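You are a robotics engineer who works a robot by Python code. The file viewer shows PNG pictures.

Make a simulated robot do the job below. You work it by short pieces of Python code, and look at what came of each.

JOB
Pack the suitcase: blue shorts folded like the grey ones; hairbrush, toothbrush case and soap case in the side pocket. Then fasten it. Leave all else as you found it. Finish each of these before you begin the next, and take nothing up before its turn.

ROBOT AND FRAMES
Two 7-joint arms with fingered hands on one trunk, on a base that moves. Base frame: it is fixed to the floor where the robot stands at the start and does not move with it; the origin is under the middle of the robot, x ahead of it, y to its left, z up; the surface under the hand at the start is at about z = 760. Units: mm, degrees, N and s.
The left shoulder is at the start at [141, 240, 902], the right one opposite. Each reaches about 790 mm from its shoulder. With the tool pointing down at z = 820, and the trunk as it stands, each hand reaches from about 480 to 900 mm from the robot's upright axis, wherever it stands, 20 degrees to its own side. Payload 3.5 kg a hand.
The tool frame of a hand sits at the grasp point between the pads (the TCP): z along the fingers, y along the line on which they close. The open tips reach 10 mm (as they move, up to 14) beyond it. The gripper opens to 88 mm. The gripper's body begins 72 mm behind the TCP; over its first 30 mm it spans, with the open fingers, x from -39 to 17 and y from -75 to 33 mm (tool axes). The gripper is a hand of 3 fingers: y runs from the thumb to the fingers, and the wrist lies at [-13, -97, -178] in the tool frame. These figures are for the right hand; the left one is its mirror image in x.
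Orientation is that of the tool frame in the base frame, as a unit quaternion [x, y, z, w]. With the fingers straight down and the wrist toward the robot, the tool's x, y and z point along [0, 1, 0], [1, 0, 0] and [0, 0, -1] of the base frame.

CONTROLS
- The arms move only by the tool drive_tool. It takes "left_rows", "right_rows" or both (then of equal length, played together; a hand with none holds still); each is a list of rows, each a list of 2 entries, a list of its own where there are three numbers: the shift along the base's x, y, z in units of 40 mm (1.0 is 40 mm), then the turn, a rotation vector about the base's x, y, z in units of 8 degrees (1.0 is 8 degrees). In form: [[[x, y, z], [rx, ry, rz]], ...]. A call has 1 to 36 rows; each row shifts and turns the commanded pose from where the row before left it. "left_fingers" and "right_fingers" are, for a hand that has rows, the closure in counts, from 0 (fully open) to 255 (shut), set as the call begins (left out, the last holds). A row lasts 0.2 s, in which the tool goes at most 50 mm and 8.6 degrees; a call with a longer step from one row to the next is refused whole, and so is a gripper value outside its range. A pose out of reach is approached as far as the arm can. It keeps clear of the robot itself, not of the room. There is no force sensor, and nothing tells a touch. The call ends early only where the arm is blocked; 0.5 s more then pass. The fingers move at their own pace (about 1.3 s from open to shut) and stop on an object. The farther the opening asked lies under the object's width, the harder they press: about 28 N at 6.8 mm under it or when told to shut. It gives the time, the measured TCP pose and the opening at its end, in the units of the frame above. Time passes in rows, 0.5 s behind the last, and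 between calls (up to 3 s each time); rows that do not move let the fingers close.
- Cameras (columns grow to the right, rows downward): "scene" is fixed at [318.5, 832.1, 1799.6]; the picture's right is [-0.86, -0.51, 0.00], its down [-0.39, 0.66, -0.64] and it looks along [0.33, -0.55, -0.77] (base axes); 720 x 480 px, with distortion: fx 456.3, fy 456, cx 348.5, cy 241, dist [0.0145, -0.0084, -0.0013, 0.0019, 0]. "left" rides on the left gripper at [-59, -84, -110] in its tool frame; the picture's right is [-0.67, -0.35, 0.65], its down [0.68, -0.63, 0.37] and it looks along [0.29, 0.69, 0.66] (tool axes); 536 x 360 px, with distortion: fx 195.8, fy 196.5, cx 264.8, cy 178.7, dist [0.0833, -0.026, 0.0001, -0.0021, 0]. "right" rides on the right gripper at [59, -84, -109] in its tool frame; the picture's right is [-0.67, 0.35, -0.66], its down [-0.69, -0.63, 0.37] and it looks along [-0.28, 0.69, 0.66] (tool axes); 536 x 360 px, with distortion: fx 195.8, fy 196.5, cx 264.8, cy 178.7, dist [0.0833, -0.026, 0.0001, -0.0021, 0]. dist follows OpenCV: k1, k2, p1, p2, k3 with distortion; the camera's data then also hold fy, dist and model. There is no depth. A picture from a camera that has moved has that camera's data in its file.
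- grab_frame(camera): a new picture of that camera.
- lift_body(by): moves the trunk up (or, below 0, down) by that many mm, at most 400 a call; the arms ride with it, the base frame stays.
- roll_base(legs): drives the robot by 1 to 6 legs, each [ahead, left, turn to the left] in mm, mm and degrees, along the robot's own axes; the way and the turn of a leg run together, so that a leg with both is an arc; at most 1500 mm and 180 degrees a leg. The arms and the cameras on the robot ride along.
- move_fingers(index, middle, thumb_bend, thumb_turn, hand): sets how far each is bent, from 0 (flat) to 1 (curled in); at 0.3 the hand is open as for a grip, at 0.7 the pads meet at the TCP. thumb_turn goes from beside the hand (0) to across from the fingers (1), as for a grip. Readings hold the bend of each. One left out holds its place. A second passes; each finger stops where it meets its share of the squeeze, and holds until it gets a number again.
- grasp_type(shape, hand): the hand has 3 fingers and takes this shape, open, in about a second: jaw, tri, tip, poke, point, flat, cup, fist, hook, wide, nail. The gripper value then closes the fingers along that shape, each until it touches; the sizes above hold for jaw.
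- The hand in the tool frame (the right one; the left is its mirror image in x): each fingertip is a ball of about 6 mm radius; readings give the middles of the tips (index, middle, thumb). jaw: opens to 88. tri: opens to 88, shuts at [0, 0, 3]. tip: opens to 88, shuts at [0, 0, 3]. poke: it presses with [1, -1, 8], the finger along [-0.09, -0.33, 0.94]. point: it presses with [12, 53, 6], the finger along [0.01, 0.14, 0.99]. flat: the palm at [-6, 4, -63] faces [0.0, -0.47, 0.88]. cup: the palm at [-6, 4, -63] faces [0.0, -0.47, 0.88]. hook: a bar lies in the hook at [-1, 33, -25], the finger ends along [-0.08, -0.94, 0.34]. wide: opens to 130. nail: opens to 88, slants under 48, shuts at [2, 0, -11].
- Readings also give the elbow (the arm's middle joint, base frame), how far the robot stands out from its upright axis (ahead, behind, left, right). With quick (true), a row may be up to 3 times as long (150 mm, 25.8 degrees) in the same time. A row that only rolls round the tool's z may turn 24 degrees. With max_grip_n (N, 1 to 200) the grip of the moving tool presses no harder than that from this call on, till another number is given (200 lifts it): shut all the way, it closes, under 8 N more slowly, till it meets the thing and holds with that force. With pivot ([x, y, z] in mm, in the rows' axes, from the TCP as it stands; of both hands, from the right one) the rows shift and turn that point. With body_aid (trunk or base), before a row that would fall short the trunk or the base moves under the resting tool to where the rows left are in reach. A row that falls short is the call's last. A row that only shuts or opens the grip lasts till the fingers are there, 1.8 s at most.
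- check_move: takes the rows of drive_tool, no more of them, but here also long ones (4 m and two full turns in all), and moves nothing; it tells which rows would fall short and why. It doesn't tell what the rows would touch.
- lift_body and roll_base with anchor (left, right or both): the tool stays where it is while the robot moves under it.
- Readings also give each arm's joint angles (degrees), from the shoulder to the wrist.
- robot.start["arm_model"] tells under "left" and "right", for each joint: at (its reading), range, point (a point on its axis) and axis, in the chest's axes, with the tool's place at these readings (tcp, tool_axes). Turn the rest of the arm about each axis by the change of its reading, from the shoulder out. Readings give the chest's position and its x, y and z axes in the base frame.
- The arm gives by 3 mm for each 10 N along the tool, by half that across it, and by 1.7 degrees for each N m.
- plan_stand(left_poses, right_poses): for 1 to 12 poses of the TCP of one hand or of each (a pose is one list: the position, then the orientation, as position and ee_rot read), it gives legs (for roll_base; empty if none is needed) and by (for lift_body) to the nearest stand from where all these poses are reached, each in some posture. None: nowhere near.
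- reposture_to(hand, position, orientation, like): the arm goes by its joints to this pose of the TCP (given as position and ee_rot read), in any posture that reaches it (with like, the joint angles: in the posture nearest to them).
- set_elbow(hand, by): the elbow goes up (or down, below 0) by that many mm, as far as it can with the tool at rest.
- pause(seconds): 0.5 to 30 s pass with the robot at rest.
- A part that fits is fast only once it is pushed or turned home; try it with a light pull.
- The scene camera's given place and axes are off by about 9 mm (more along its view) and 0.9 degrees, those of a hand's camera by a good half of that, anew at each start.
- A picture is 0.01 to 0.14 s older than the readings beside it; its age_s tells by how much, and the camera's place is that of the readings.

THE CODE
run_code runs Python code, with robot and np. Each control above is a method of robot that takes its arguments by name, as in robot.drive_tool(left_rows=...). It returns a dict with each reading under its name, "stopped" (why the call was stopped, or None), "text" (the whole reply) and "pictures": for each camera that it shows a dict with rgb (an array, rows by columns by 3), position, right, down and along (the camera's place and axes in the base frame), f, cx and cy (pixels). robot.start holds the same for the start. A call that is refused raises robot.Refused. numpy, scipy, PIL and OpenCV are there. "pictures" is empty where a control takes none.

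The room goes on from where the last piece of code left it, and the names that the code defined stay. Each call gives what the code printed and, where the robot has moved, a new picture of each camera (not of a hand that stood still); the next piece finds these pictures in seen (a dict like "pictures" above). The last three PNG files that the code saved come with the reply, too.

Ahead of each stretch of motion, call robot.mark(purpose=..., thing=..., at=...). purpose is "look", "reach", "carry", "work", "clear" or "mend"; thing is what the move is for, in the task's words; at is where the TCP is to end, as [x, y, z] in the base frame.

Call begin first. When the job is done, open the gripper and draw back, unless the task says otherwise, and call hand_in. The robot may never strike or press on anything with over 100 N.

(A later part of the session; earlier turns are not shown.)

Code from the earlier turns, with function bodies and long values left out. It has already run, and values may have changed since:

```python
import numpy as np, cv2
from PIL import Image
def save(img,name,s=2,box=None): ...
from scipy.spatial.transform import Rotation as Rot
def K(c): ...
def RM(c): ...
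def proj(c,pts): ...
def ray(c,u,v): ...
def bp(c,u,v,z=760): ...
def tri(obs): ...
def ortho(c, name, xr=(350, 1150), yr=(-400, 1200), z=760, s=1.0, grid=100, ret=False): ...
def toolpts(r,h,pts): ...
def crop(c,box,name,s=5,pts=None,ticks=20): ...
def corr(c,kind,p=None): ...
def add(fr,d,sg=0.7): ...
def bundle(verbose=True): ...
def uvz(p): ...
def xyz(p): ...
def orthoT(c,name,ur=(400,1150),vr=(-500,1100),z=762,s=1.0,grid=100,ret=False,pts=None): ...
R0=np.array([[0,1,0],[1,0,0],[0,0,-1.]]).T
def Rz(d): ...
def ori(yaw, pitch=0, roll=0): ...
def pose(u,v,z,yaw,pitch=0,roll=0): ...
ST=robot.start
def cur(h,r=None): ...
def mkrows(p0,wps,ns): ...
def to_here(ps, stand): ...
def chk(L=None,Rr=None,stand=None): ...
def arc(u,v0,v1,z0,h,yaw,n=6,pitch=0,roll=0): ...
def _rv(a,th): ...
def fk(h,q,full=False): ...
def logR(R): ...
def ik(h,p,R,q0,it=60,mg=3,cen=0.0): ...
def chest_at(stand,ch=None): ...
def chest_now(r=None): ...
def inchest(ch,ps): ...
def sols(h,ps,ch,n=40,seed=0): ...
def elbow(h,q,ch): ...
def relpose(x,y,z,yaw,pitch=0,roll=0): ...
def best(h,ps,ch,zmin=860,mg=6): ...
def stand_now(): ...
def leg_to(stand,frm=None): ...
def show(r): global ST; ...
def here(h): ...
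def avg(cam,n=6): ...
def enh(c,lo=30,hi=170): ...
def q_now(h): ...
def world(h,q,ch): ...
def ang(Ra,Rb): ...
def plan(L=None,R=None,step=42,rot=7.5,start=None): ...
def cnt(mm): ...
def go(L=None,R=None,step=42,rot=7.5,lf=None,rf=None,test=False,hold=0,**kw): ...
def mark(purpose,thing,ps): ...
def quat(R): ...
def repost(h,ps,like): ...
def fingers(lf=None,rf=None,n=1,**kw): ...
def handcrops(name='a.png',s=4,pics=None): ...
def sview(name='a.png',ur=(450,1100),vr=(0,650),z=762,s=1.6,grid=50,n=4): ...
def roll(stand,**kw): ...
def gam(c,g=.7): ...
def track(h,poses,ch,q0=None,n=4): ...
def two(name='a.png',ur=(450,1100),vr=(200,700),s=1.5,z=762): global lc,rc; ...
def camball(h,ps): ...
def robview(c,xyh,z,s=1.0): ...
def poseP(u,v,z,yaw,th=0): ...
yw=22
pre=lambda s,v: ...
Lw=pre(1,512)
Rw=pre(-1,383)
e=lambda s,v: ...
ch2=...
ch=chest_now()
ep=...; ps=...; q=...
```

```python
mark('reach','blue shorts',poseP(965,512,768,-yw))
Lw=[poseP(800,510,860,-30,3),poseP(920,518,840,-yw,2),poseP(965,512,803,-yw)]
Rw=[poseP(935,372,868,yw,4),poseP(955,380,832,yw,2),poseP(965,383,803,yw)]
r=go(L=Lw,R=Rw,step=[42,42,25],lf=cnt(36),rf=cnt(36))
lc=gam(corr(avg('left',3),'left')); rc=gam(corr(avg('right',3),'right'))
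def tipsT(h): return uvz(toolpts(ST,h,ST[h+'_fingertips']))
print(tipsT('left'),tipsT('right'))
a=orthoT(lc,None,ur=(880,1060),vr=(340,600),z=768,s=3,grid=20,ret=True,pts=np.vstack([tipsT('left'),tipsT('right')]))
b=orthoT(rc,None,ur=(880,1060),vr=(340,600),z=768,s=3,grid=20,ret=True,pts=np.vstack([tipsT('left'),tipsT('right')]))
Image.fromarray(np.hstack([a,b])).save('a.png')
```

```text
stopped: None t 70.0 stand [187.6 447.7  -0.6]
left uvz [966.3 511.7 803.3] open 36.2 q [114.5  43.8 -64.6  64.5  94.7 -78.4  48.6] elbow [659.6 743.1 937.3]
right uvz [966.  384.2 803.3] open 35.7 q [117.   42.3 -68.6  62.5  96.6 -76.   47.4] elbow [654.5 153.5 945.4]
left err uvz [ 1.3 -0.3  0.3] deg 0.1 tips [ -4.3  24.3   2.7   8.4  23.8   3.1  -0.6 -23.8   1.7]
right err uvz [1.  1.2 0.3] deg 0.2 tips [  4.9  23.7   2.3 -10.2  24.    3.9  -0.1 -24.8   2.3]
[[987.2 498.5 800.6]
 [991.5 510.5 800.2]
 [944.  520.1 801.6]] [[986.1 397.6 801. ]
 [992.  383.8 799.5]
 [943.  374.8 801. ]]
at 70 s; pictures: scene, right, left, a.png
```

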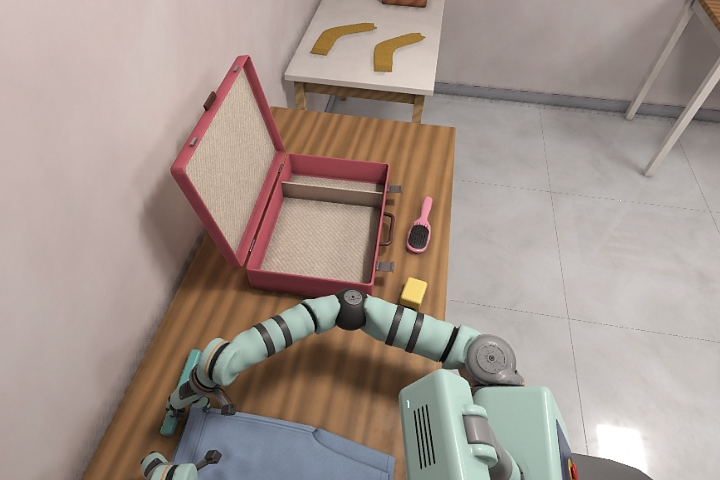

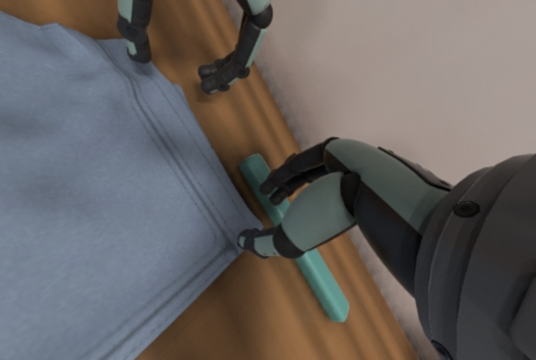

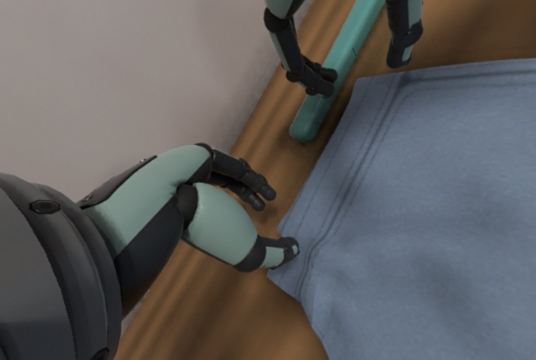

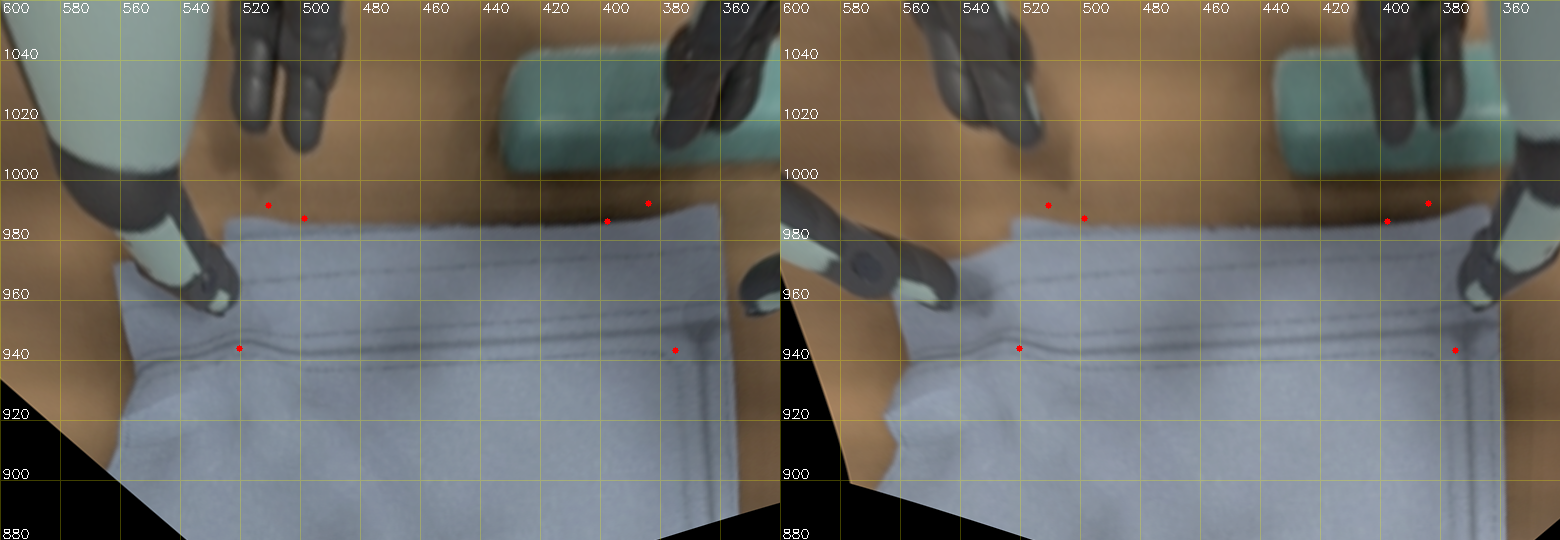

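```python
Lw=[poseP(962,510,780,-yw),poseP(962,510,768,-yw)]
Rw=[poseP(961,384,780,yw),poseP(961,384,768,yw)]
r=go(L=Lw,R=Rw,step=[14,7])
r=fingers(255,255,n=6)
handcrops()
```

```text
stopped: None t 71.3 stand [187.6 447.7  -0.6]
left uvz [960.2 509.3 773.5] open 36.3 q [111.1  43.4 -65.2  66.2  91.3 -75.2  49.2] elbow [661.8 745.5 919.1]
right uvz [960.9 384.3 773.5] open 35.4 q [113.6  42.4 -69.2  64.6  93.2 -72.9  48.3] elbow [658.1 147.6 927.5]
left err uvz [-1.8 -0.7  5.5] deg 0.2 tips [ -4.3  24.3   2.7   8.4  23.8   3.1   0.2 -23.1   2.1]
right err uvz [-0.1  0.3  5.5] deg 0.2 tips [  4.9  23.7   2.3 -10.2  24.    3.9   0.1 -23.3   2.1]
stopped: None t 73.0 stand [187.7 447.7  -0.6]
left uvz [961.8 509.  773.5] open 12.9 q [111.3  43.3 -65.1  66.   91.5 -75.4  49.2] elbow [657.3 748.6 915.4]
right uvz [960.2 385.4 773.8] open 6.1 q [113.8  42.1 -69.2  64.4  93.3 -73.1  48.3] elbow [657.3 151.2 928.3]
left tips [ -6.    6.4   3.8   9.5   4.    4.5   0.2 -23.1   2.1] bend [0.67, 0.7, 0.55, 1.0]
right tips [  5.4   1.4   3.6  -9.7   1.8   4.3  -1.3 -24.    3. ] bend [0.7, 0.71, 0.59, 1.0]
at 73 s; pictures: scene, right, left, a.png
```

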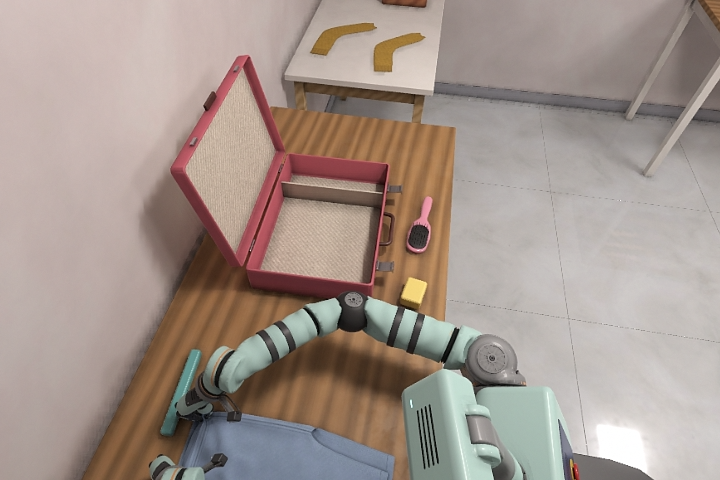

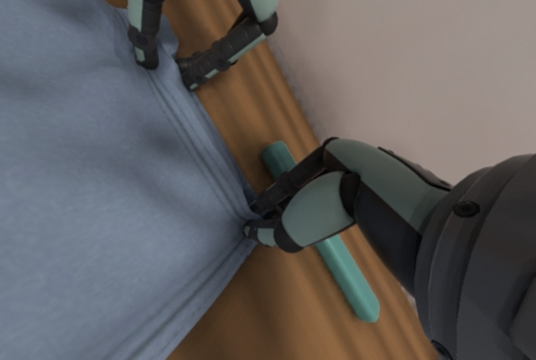

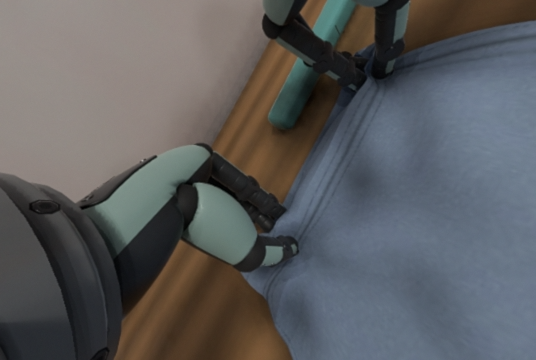

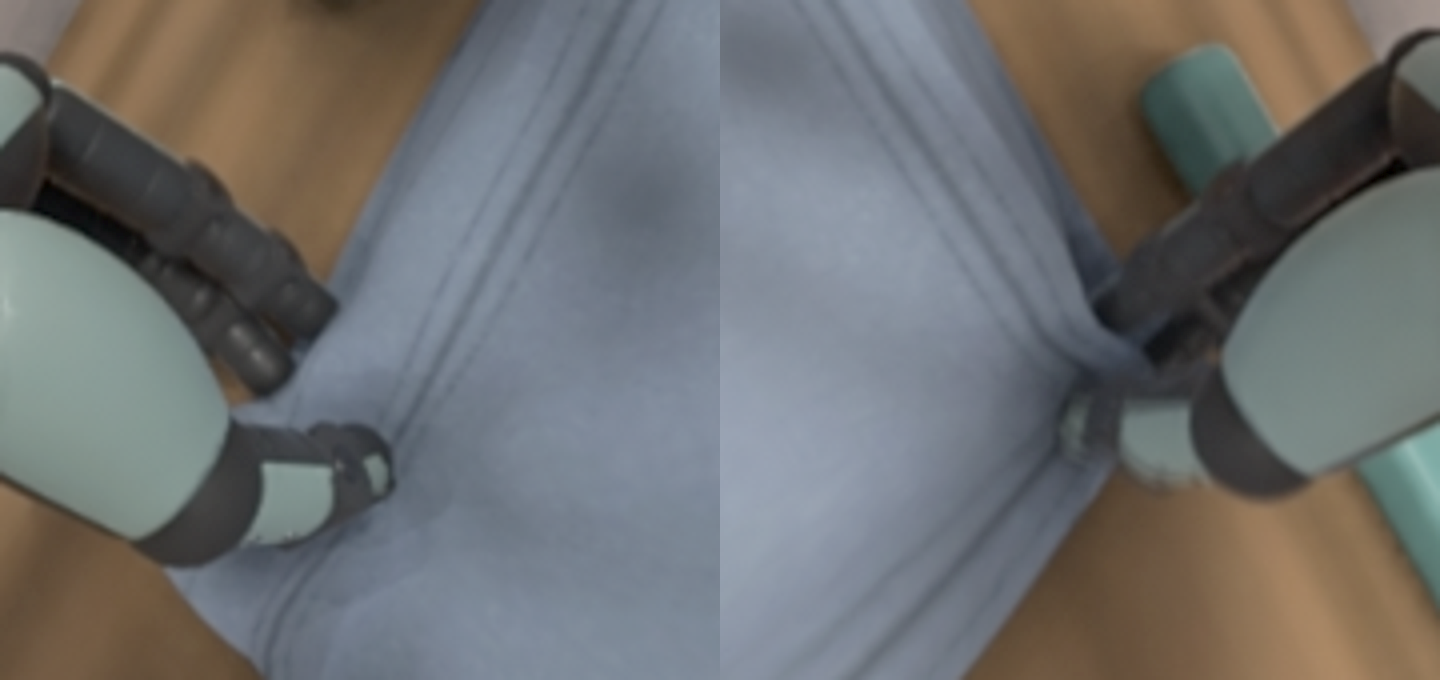

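```python
mark('work','blue shorts',poseP(961,510,772,-yw))
r=go(L=[poseP(961,510,772,-yw)],R=[poseP(960,384,772,yw)],step=2,hold=3)
handcrops()
```

```text
stopped: None t 74.9 stand [187.7 447.7  -0.6]
left uvz [958.6 508.6 774. ] open 0.0 q [111.4  44.  -65.1  67.4  91.3 -75.7  50.2] elbow [658.  753.3 919.3]
right uvz [960.9 384.7 775. ] open 0.1 q [113.9  42.7 -69.2  65.6  93.1 -73.2  49.2] elbow [657.4 148.1 928.8]
left err uvz [-2.4 -1.4  2. ] deg 0.2 tips [ -5.6  -0.8   3.7   9.   -1.8   4.4  -1.2 -15.2   2.7]
right err uvz [0.9 0.7 3. ] deg 0.2 tips [  4.9  -2.7   2.   -8.9  -1.9   3.1  -0.1 -14.1   2. ]
at 75 s; pictures: scene, left, a.png
```

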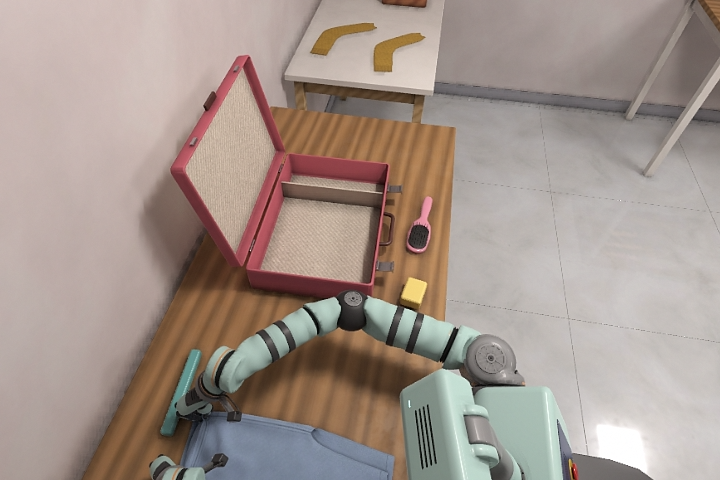

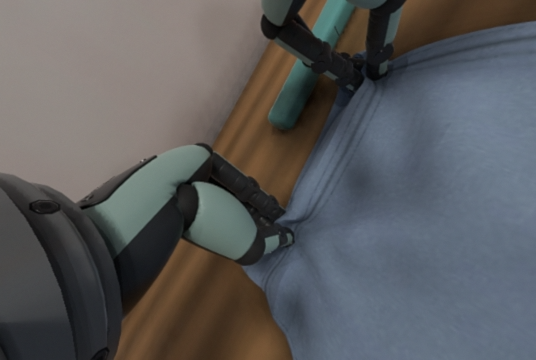

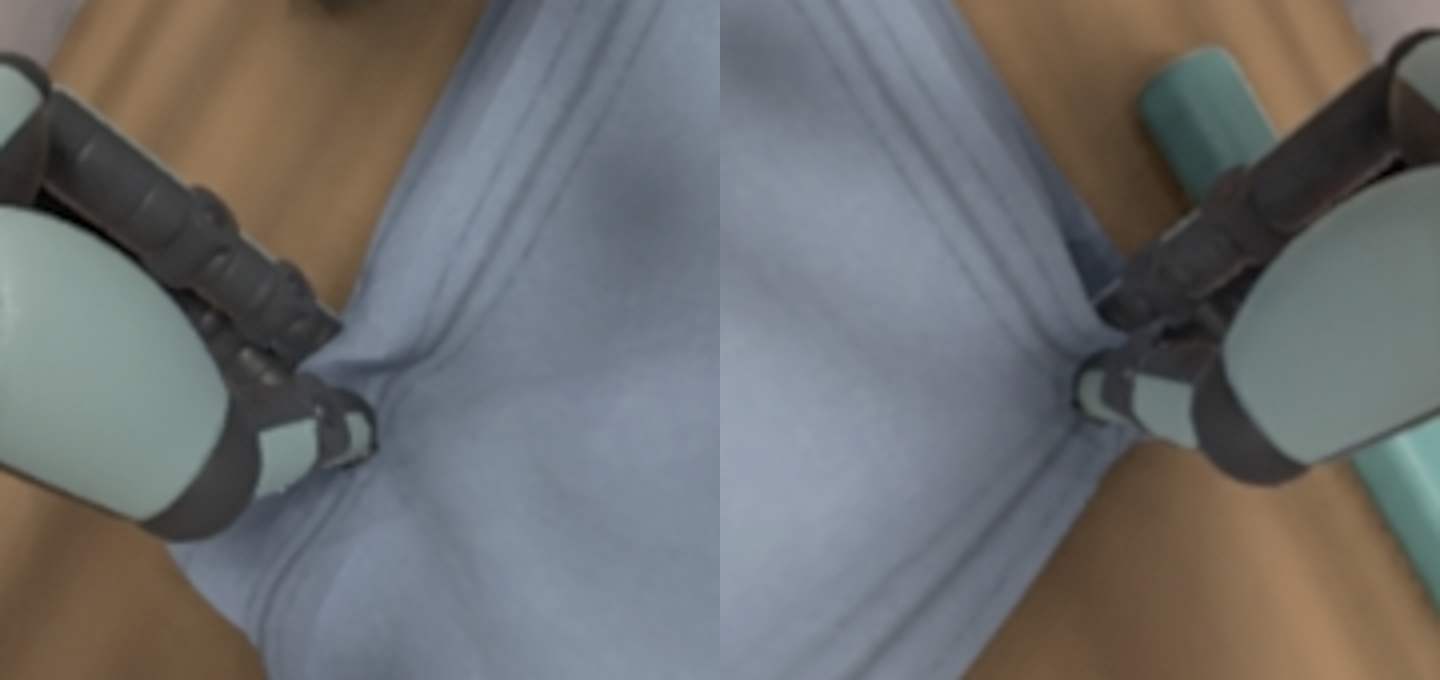

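```python
mark('work','blue shorts',poseP(877,510,905,-yw,28))
W=lambda s,v:[poseP(956,v,788,-s*yw,2),poseP(940,v,822,-s*yw,10),poseP(912,v,862,-s*yw,19)]
r=go(L=W(1,510),R=W(-1,384),step=[10,20,26])
crop(gam(avg('scene',4)),(130,340,410,480),'b.png',s=5)
```

```text
stopped: None t 76.6 stand [187.6 447.7  -0.6]
left uvz [910.5 509.7 860.7] open 0.0 q [114.8  57.3 -65.5  98.1  74.8 -77.9  72.3] elbow [632.6 808.8 956.9]
right uvz [909.9 386.3 864.2] open 0.1 q [118.3  56.4 -69.8  96.6  75.6 -75.2  72.2] elbow [629.8  87.8 971.4]
left err uvz [-1.5 -0.3 -1.3] deg 0.4 tips [ -5.2   0.2   3.1   9.   -1.7   4.2  -0.8 -16.    1.8]
right err uvz [-2.1  2.3  2.2] deg 0.1 tips [  5.   -0.7   1.6  -9.   -1.6   3.6   1.3 -11.8   1.9]
at 77 s; pictures: scene, right, left, b.png
```

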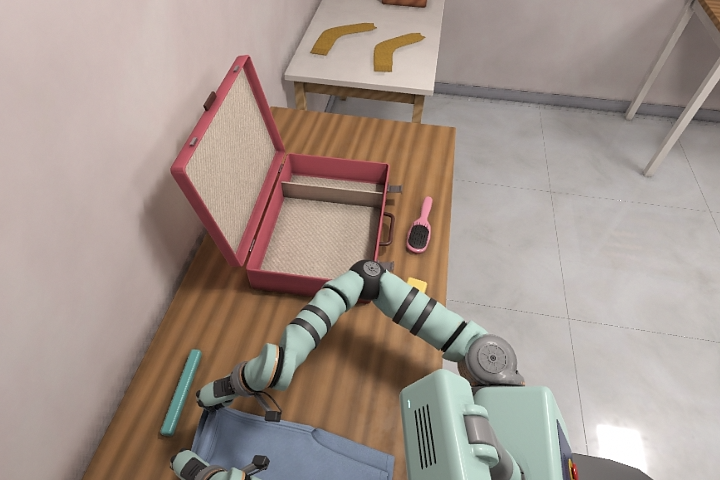

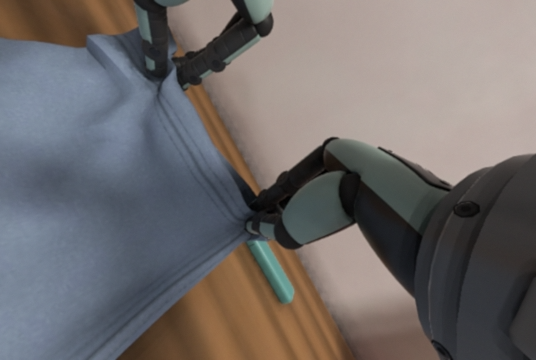

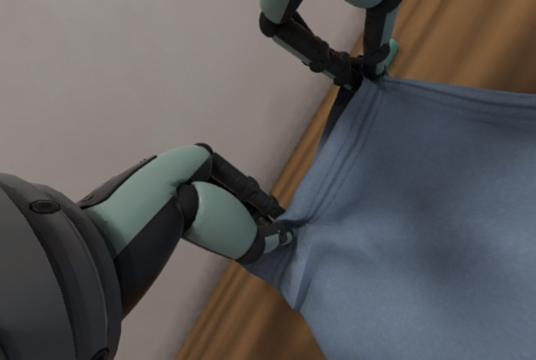

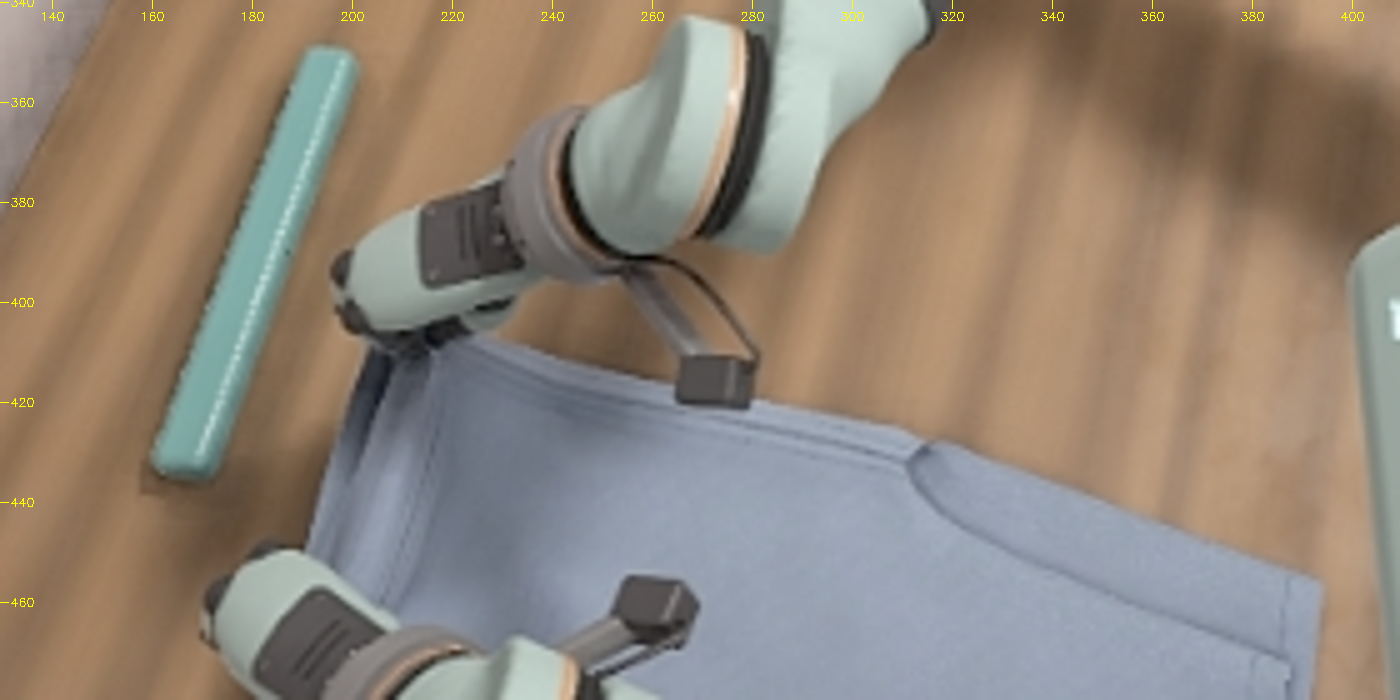

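```python
W=lambda s,v:[poseP(870,v,902,-s*yw,28)]
r=go(L=W(1,510),R=W(-1,384),step=24)
crop(gam(avg('scene',4)),(130,340,410,480),'b.png',s=4)
s0=stand_now()
mark('work','blue shorts',poseP(640,510,902,-yw,28))
r=roll((s0[0]-230,s0[1],0))
sview('a.png',ur=(450,1100),vr=(250,650),z=770,s=1.8)
```

```text
stopped: None t 77.7 stand [187.6 447.7  -0.6]
left uvz [871.  509.2 901.9] open 0.0 q [116.7  62.  -63.9 111.7  70.  -84.8  82.5] elbow [622.8 827.9 971.4]
right uvz [868.5 386.6 903.7] open 0.1 q [120.1  61.4 -68.1 110.8  69.8 -82.2  83.4] elbow [616.4  67.3 981.7]
left err uvz [ 1.  -0.8 -0.1] deg 0.2 tips [ -5.2   0.2   3.1   9.   -1.9   4.   -0.8 -16.    1.8]
right err uvz [-1.5  2.6  1.7] deg 0.3 tips [  5.   -0.7   1.6  -9.   -1.6   3.6   1.3 -11.8   1.9]
stopped: None t 79.9 stand [-36.3 446.3   0.3]
left uvz [640.2 517.  903.2] open 0.0 q [116.7  62.  -63.9 111.7  70.1 -84.8  82.4] elbow [391.2 830.7 971.1]
right uvz [641.5 392.7 904.4] open 0.1 q [120.1  61.4 -68.1 110.9  69.9 -82.2  83.4] elbow [390.8  72.3 983.9]
at 80 s; pictures: scene, right, left, b.png, a.png
```

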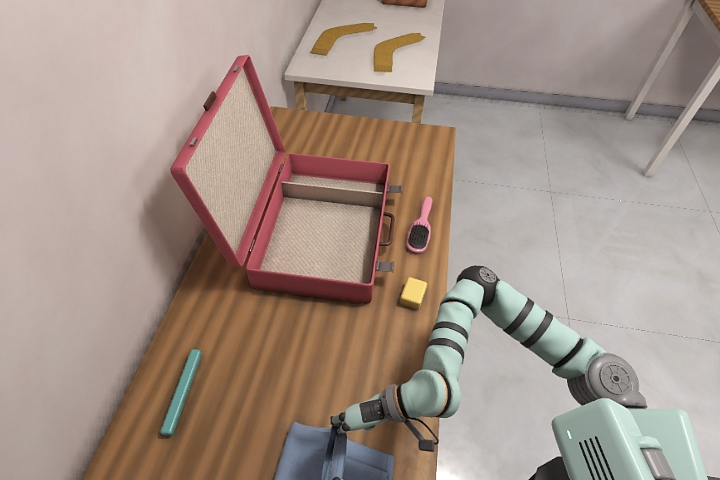

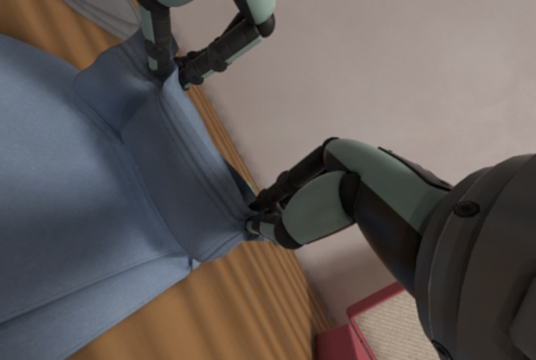

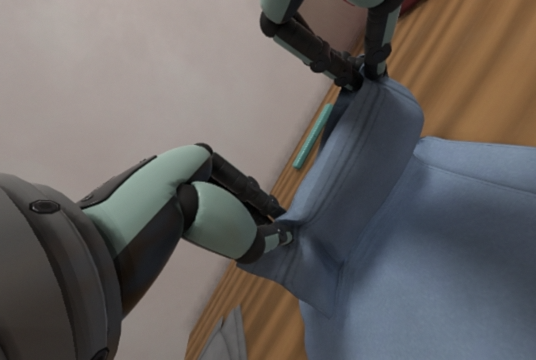

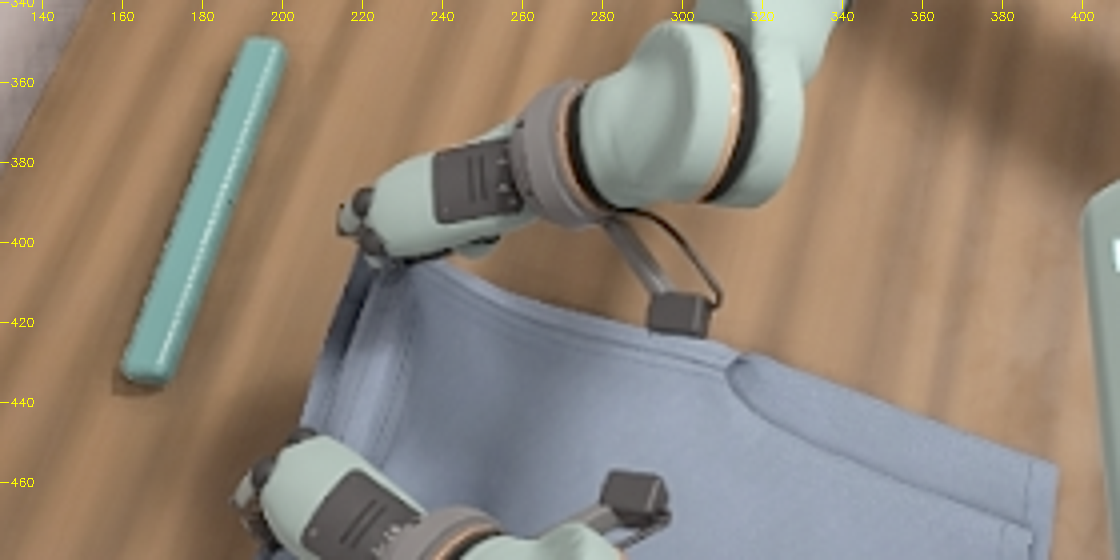

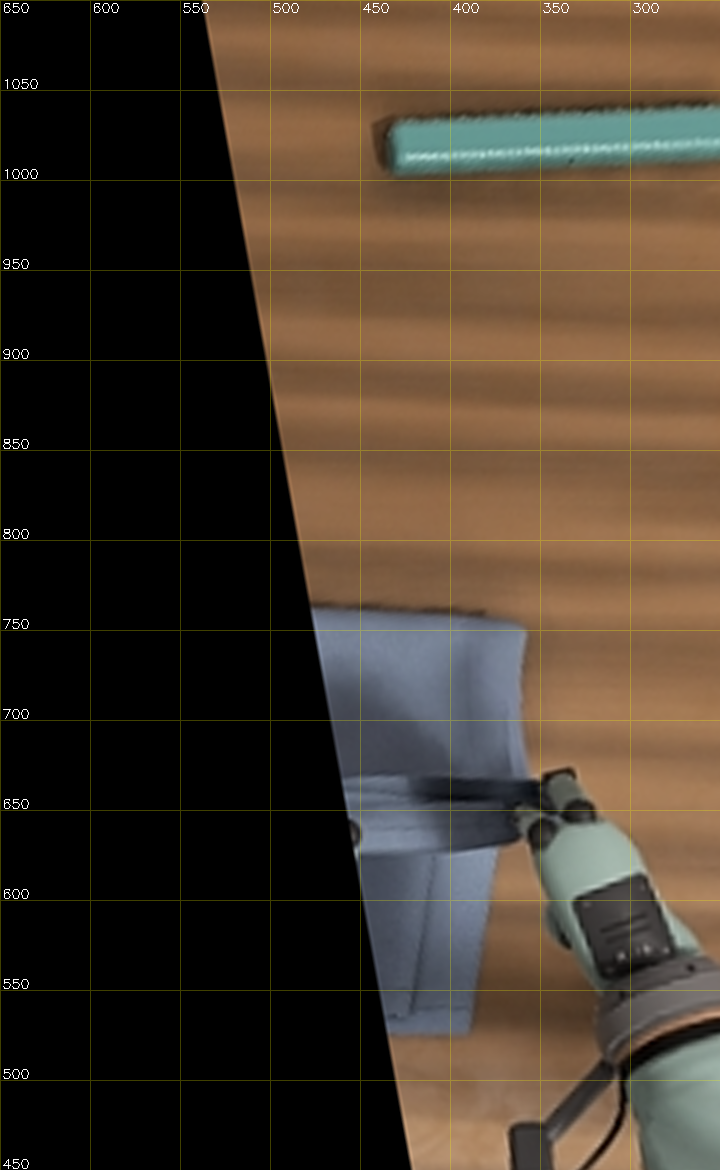

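```python
W=lambda s,v:[poseP(612,v+3,866,-s*yw,38),poseP(587,v,825,-s*yw,45),poseP(578,v,800,-s*yw,47)]
Lw,Rw=W(1,511),W(-1,386)
print(uvz(camball('right',Rw[-1])))
mark('work','blue shorts',Lw[-1])
r=go(L=Lw,R=Rw,step=[26,26,14])
sview('a.png',ur=(450,850),vr=(300,550),z=780,s=2.5)
handcrops('b.png')
```

```text
[418.2 409.3 800.1]
stopped: None t 81.8 stand [-36.1 446.4   0.3]
left uvz [579.9 510.2 798.9] open 0.0 q [ 96.6  59.5 -71.5 133.5  29.  -98.8 104.9] elbow [385.5 847.7 876.8]
right uvz [577.4 387.7 799.1] open 0.1 q [  99.9   59.8  -75.8  133.7   29.1 -100.3  109. ] elbow [391.7  53.2 890.7]
left err uvz [ 1.9 -0.8 -1.1] deg 0.4 tips [ -5.2   0.2   3.1   8.3  -1.8   2.2  -0.8 -16.    1.8]
right err uvz [-0.6  1.7 -0.9] deg 0.1 tips [  5.4  -0.9   3.2  -9.   -1.6   3.6   1.3 -11.8   1.9]
at 82 s; pictures: scene, right, left, a.png, b.png
```

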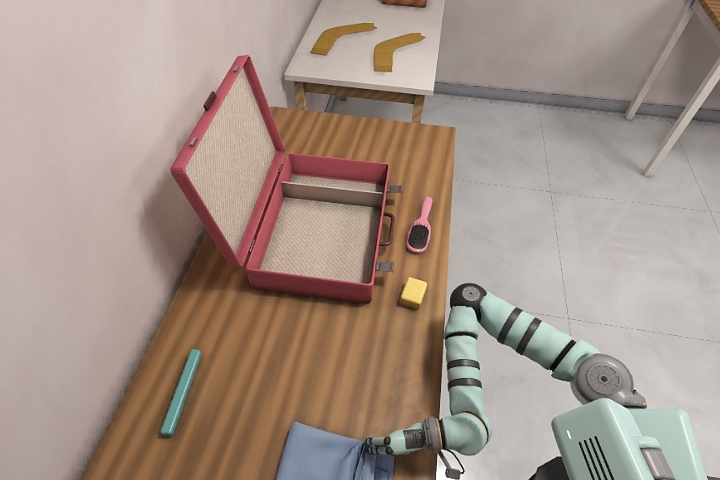

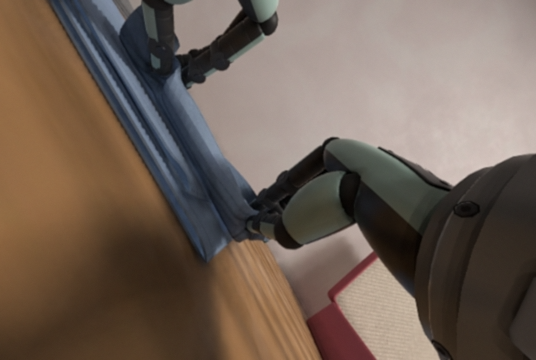

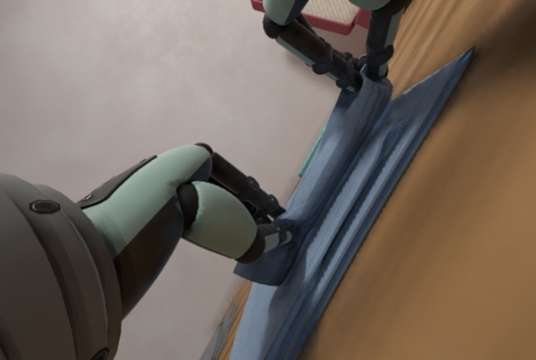

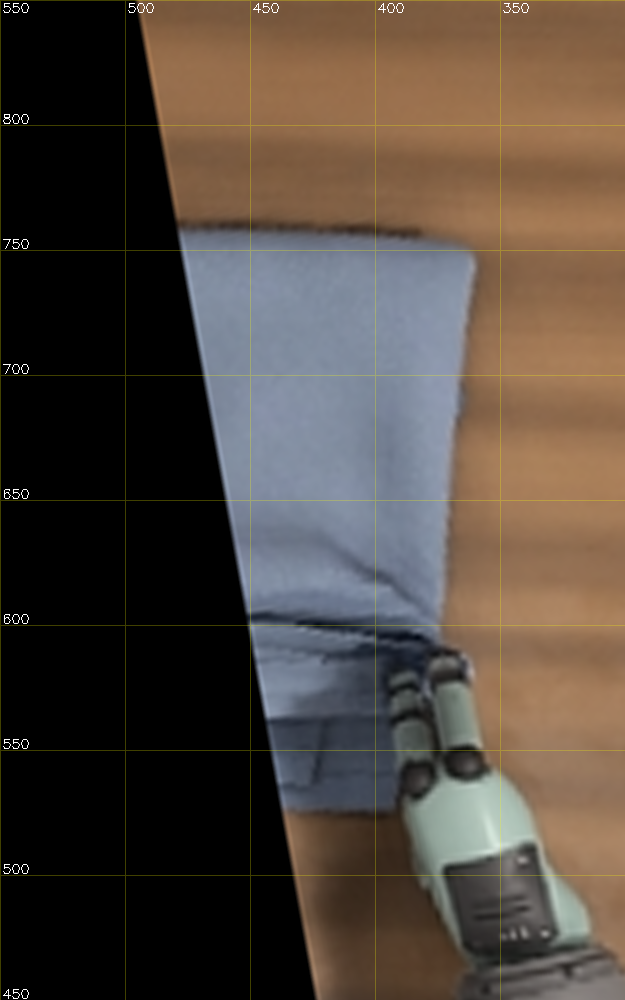

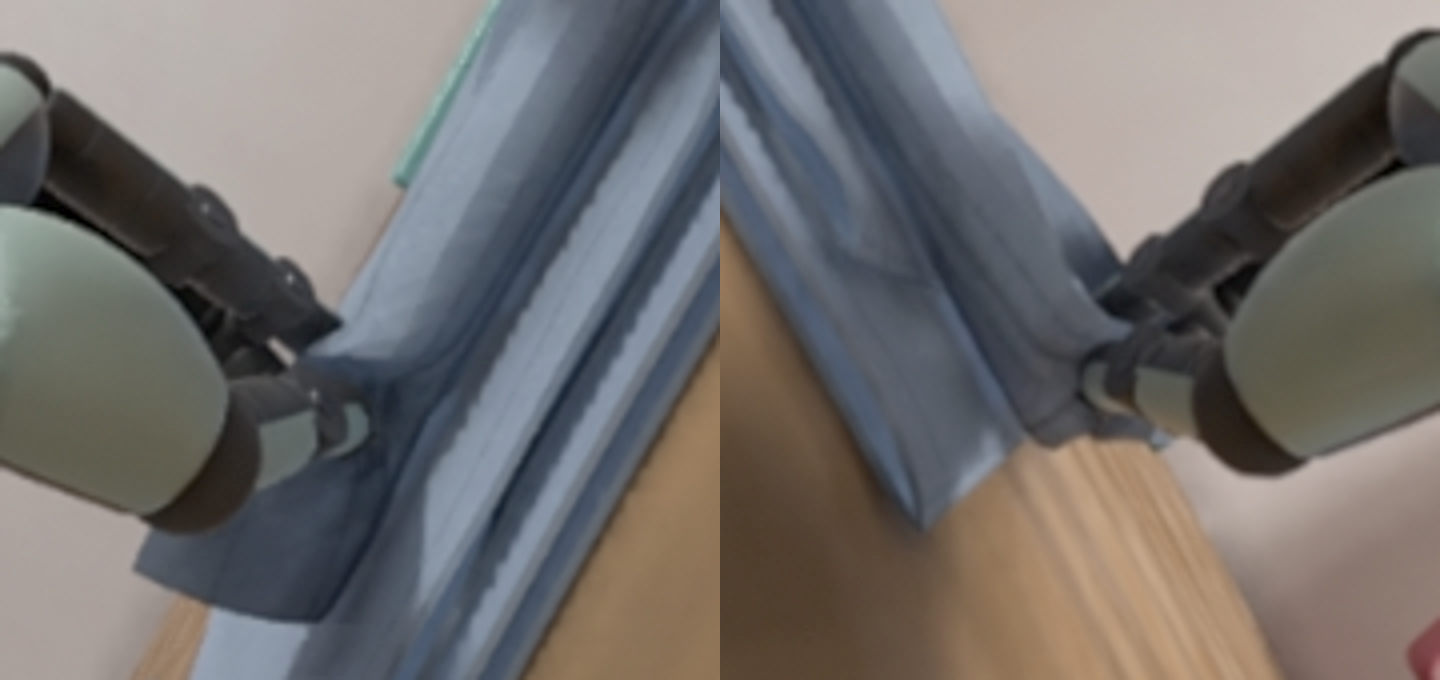

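```python
W=lambda s,v:[poseP(575,v,801,-s*yw,47),poseP(566,v,806,-s*yw,45),poseP(566,v,832,-s*yw,30),poseP(600,v-s*2,850,-s*yw,12)]
Lw,Rw=W(1,511),W(-1,386)
mark('clear','blue shorts',Lw[-1])
r=go(L=Lw,R=Rw,step=[1.5,5,15,25],lf=cnt(30),rf=cnt(30))
sview('a.png',ur=(450,850),vr=(300,550),z=780,s=2.5)
two('c.png',ur=(480,830),vr=(330,680),z=782,s=2.2)
```

```text
stopped: None t 85.8 stand [-36.1 446.4   0.3]
left uvz [600.8 507.7 849.2] open 30.2 q [113.2  60.  -61.8 112.   85.7 -90.8  83.8] elbow [392.6 827.8 955.3]
right uvz [601.6 388.8 849.4] open 30.7 q [116.6  61.4 -66.6 112.6  85.1 -87.7  85.4] elbow [393.6  66.1 970.1]
left err uvz [ 0.8 -1.3 -0.8] deg 0.6 tips [ -4.6  21.8   2.4   9.1  20.5   3.   -0.3 -22.    2.2]
right err uvz [ 1.6  0.8 -0.6] deg 0.2 tips [  5.5  20.8   3.6  -8.9  20.8   3.   -0.2 -21.7   1.7]
at 86 s; pictures: scene, right, left, a.png, c.png
```

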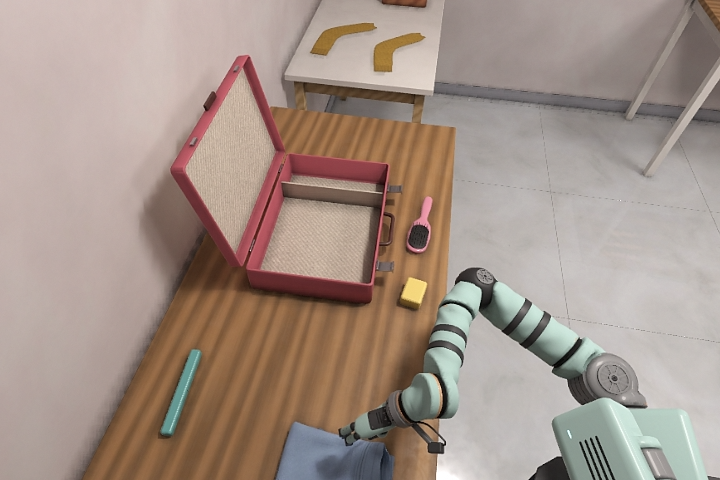

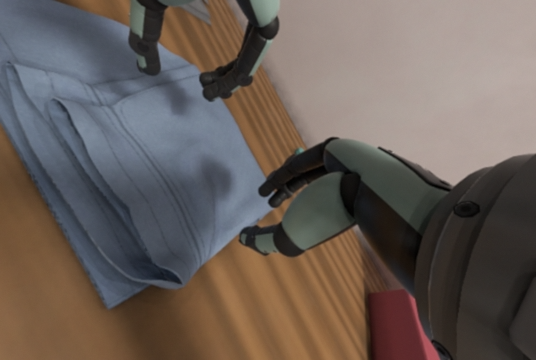

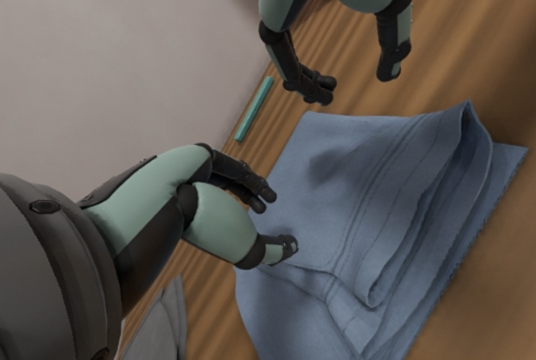

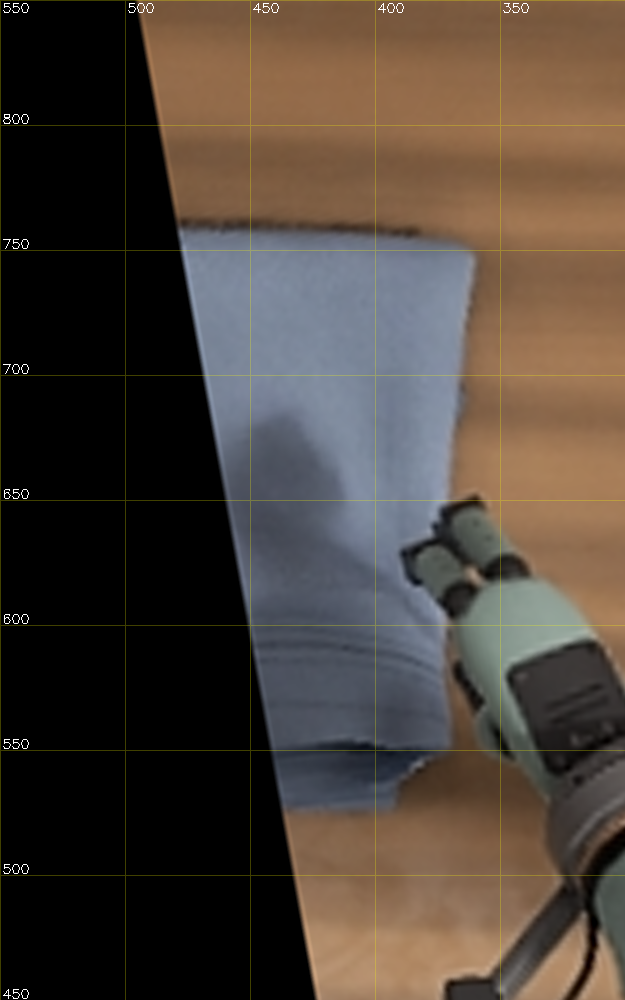

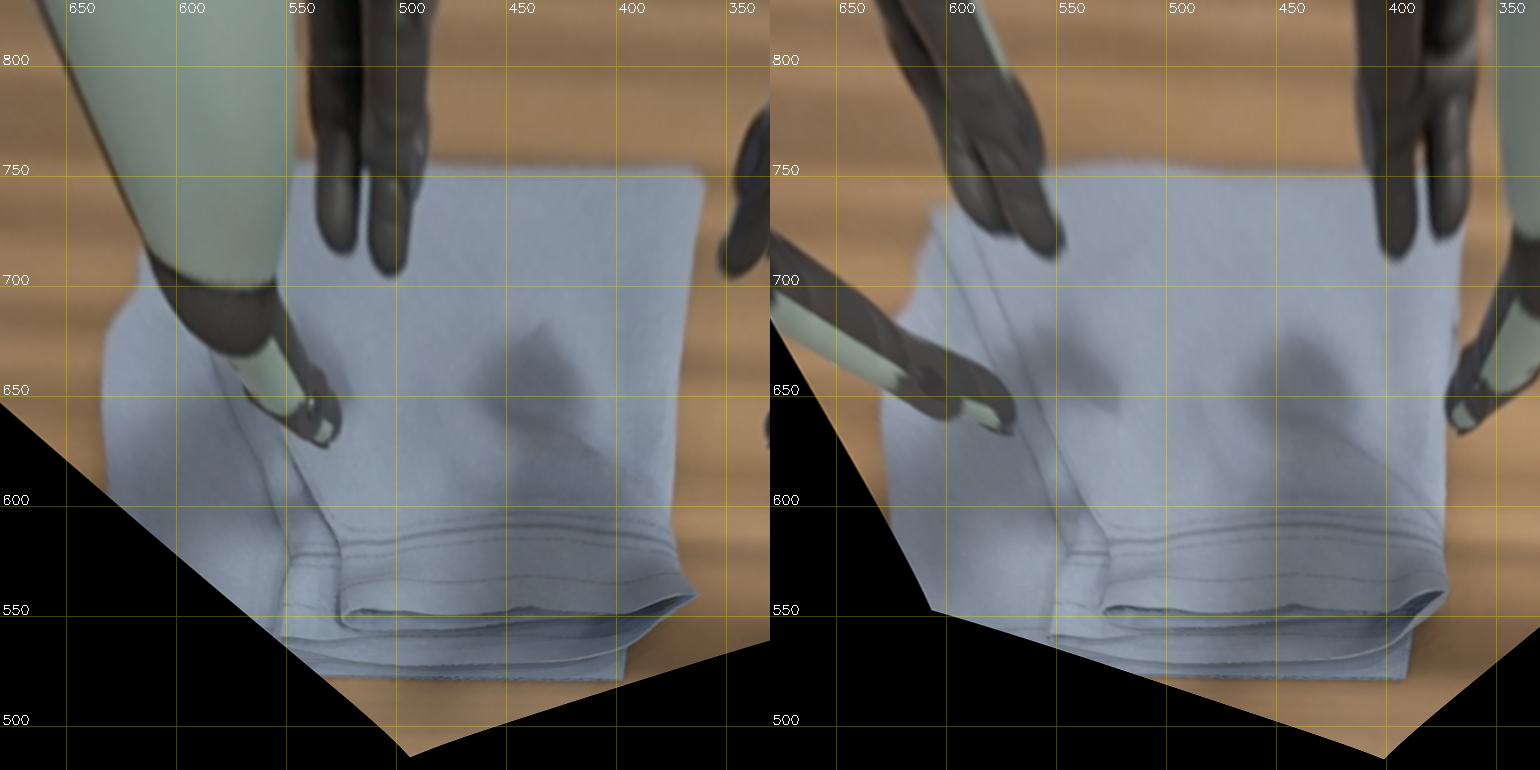

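```python
yw=12
def both(f): return f(1,570),f(-1,393)
Lw,Rw=both(lambda s,v:[poseP(690,v-(15 if s>0 else 0),840,-s*16,5),poseP(731,v,815,-s*yw),poseP(731,v,800,-s*yw)])
L2,R2=both(lambda s,v:[poseP(731,v,772,-s*yw),poseP(722,v,810,-s*yw,3),poseP(600,v-25,980,-s*yw,15),poseP(568,v-35,1097,-s*yw,18)])
go(L=Lw+L2,R=Rw+R2,test=True)
mark('reach','blue shorts',L2[0])
r=go(L=Lw,R=Rw,step=[36,28,15],lf=cnt(46),rf=cnt(46))
lc=gam(corr(avg('left',3),'left')); rc=gam(corr(avg('right',3),'right'))
tp=np.vstack([tipsT('left'),tipsT('right')]); print(tp)
a=orthoT(lc,None,ur=(640,820),vr=(340,660),z=778,s=2.4,grid=20,ret=True,pts=tp)
b=orthoT(rc,None,ur=(640,820),vr=(340,660),z=778,s=2.4,grid=20,ret=True,pts=tp)
Image.fromarray(np.hstack([a,b])).save('a.png')
```

```text
rows [17, 17] every row is in reach

stopped: None t 87.7 stand [-36.1 446.4   0.3]
left uvz [731.9 570.4 799.6] open 43.8 q [110.3  49.3 -61.1  70.8  90.6 -83.6  59.3] elbow [415.7 780.1 926.8]
right uvz [731.8 393.8 799.3] open 45.3 q [115.5  41.6 -67.2  66.4  89.8 -82.4  65.1] elbow [430.4 160.3 942. ]
left err uvz [ 0.9  0.4 -0.4] deg 0.3 tips [ -5.1  28.3   2.3   8.9  29.3   3.1  -0.1 -28.6   2.5]
right err uvz [ 0.8  0.8 -0.7] deg 0.3 tips [  4.2  29.4   3.1  -8.8  28.6   3.5  -0.5 -29.9   1.5]
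[[758.6 559.6 797.2]
 [762.4 573.  796.4]
 [703.9 576.2 797.2]
 [759.8 403.9 796.2]
 [761.6 391.  795.8]
 [702.7 387.3 797.8]]
at 88 s; pictures: scene, right, left, a.png
```

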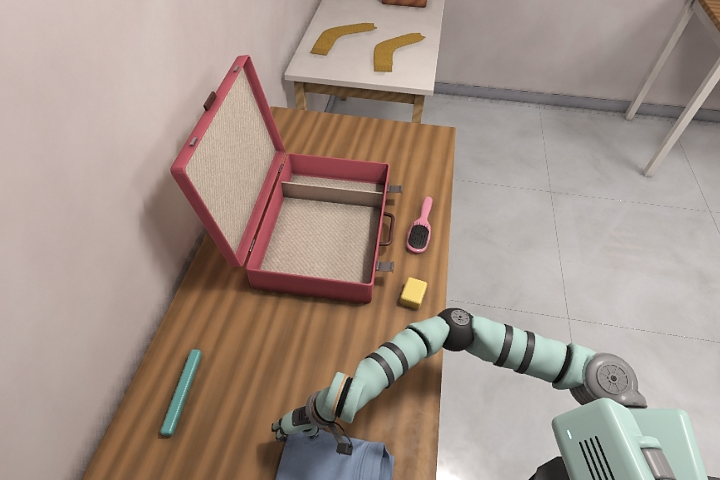

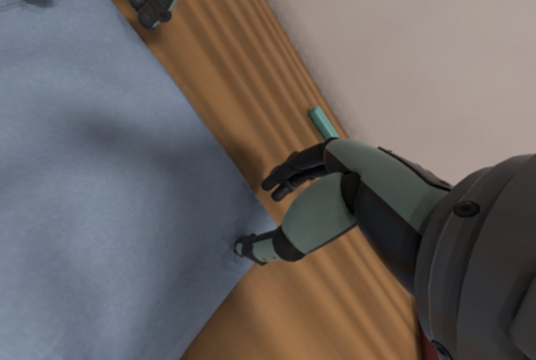

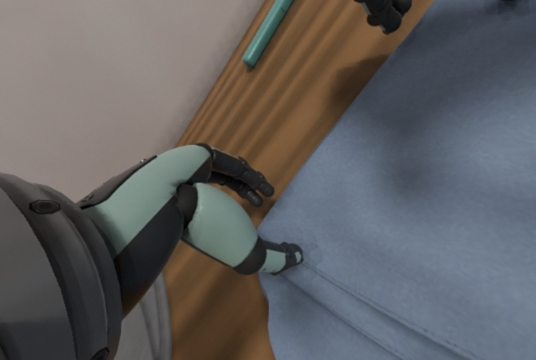

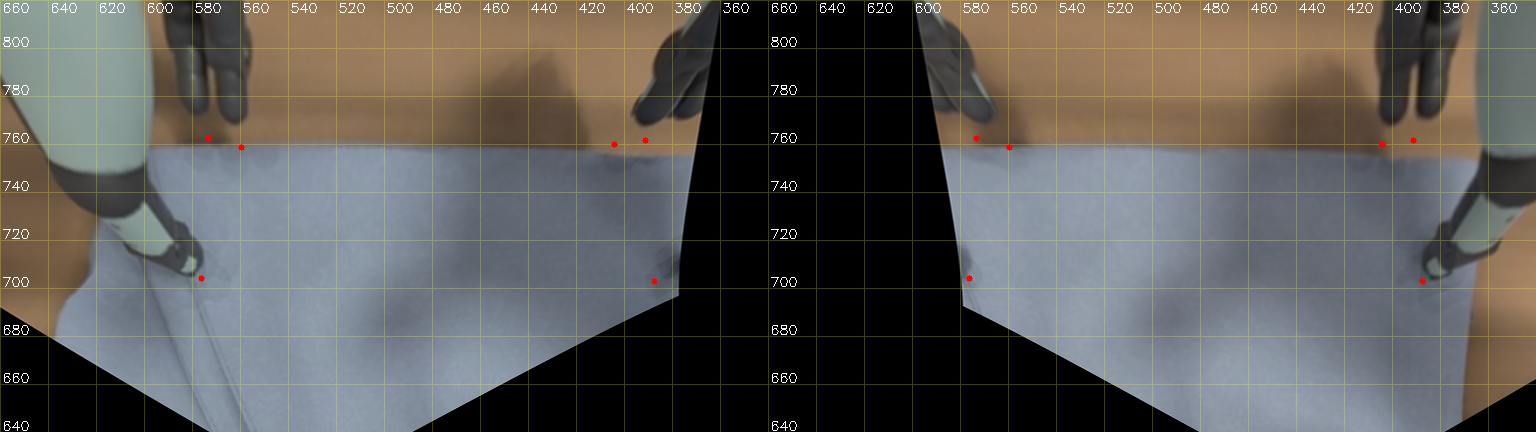

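```python
Lw=[poseP(726,562,786,-yw),poseP(726,562,771,-yw)]
Rw=[poseP(723,394,786,yw),poseP(723,394,771,yw)]
r=go(L=Lw,R=Rw,step=[16,8])
r=go(L=[poseP(726,562,773,-yw)],R=[poseP(723,394,773,yw)],step=.4,hold=4,lf=255,rf=255)
handcrops()
```

```text
stopped: None t 88.9 stand [-36.1 446.4   0.3]
left uvz [725.9 561.4 776.1] open 44.7 q [107.7  48.6 -61.9  72.7  87.6 -81.4  61. ] elbow [418.  781.3 914.9]
right uvz [723.4 395.1 775.3] open 45.3 q [112.8  41.9 -67.9  69.4  87.2 -80.7  67.2] elbow [427.8 152.9 926.9]
left err uvz [-0.1 -0.6  5.1] deg 0.3 tips [ -4.7  29.3   2.9   8.9  29.3   3.1  -0.3 -28.9   2.1]
right err uvz [0.4 1.1 4.3] deg 0.3 tips [  4.2  29.4   3.1  -8.8  28.6   3.5  -0.9 -27.7   2.3]
stopped: None t 91.2 stand [-36.1 446.4   0.3]
left uvz [726.2 560.2 776.2] open 9.9 q [108.   48.6 -61.8  72.6  87.8 -81.6  61.1] elbow [416.3 782.2 915.4]
right uvz [722.3 395.6 775.9] open 12.2 q [113.   42.1 -67.8  69.7  87.4 -81.   67.4] elbow [429.  151.8 926. ]
left err uvz [ 0.2 -1.8  3.2] deg 0.3 tips [ -5.2   2.1   3.3   9.6   1.9   5.    0.4 -29.8   3.2]
right err uvz [-0.7  1.6  2.9] deg 0.2 tips [  5.9   4.5   3.4  -9.3   3.3   4.1   0.9 -27.6   2.9]
at 91 s; pictures: scene, right, left, a.png
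```

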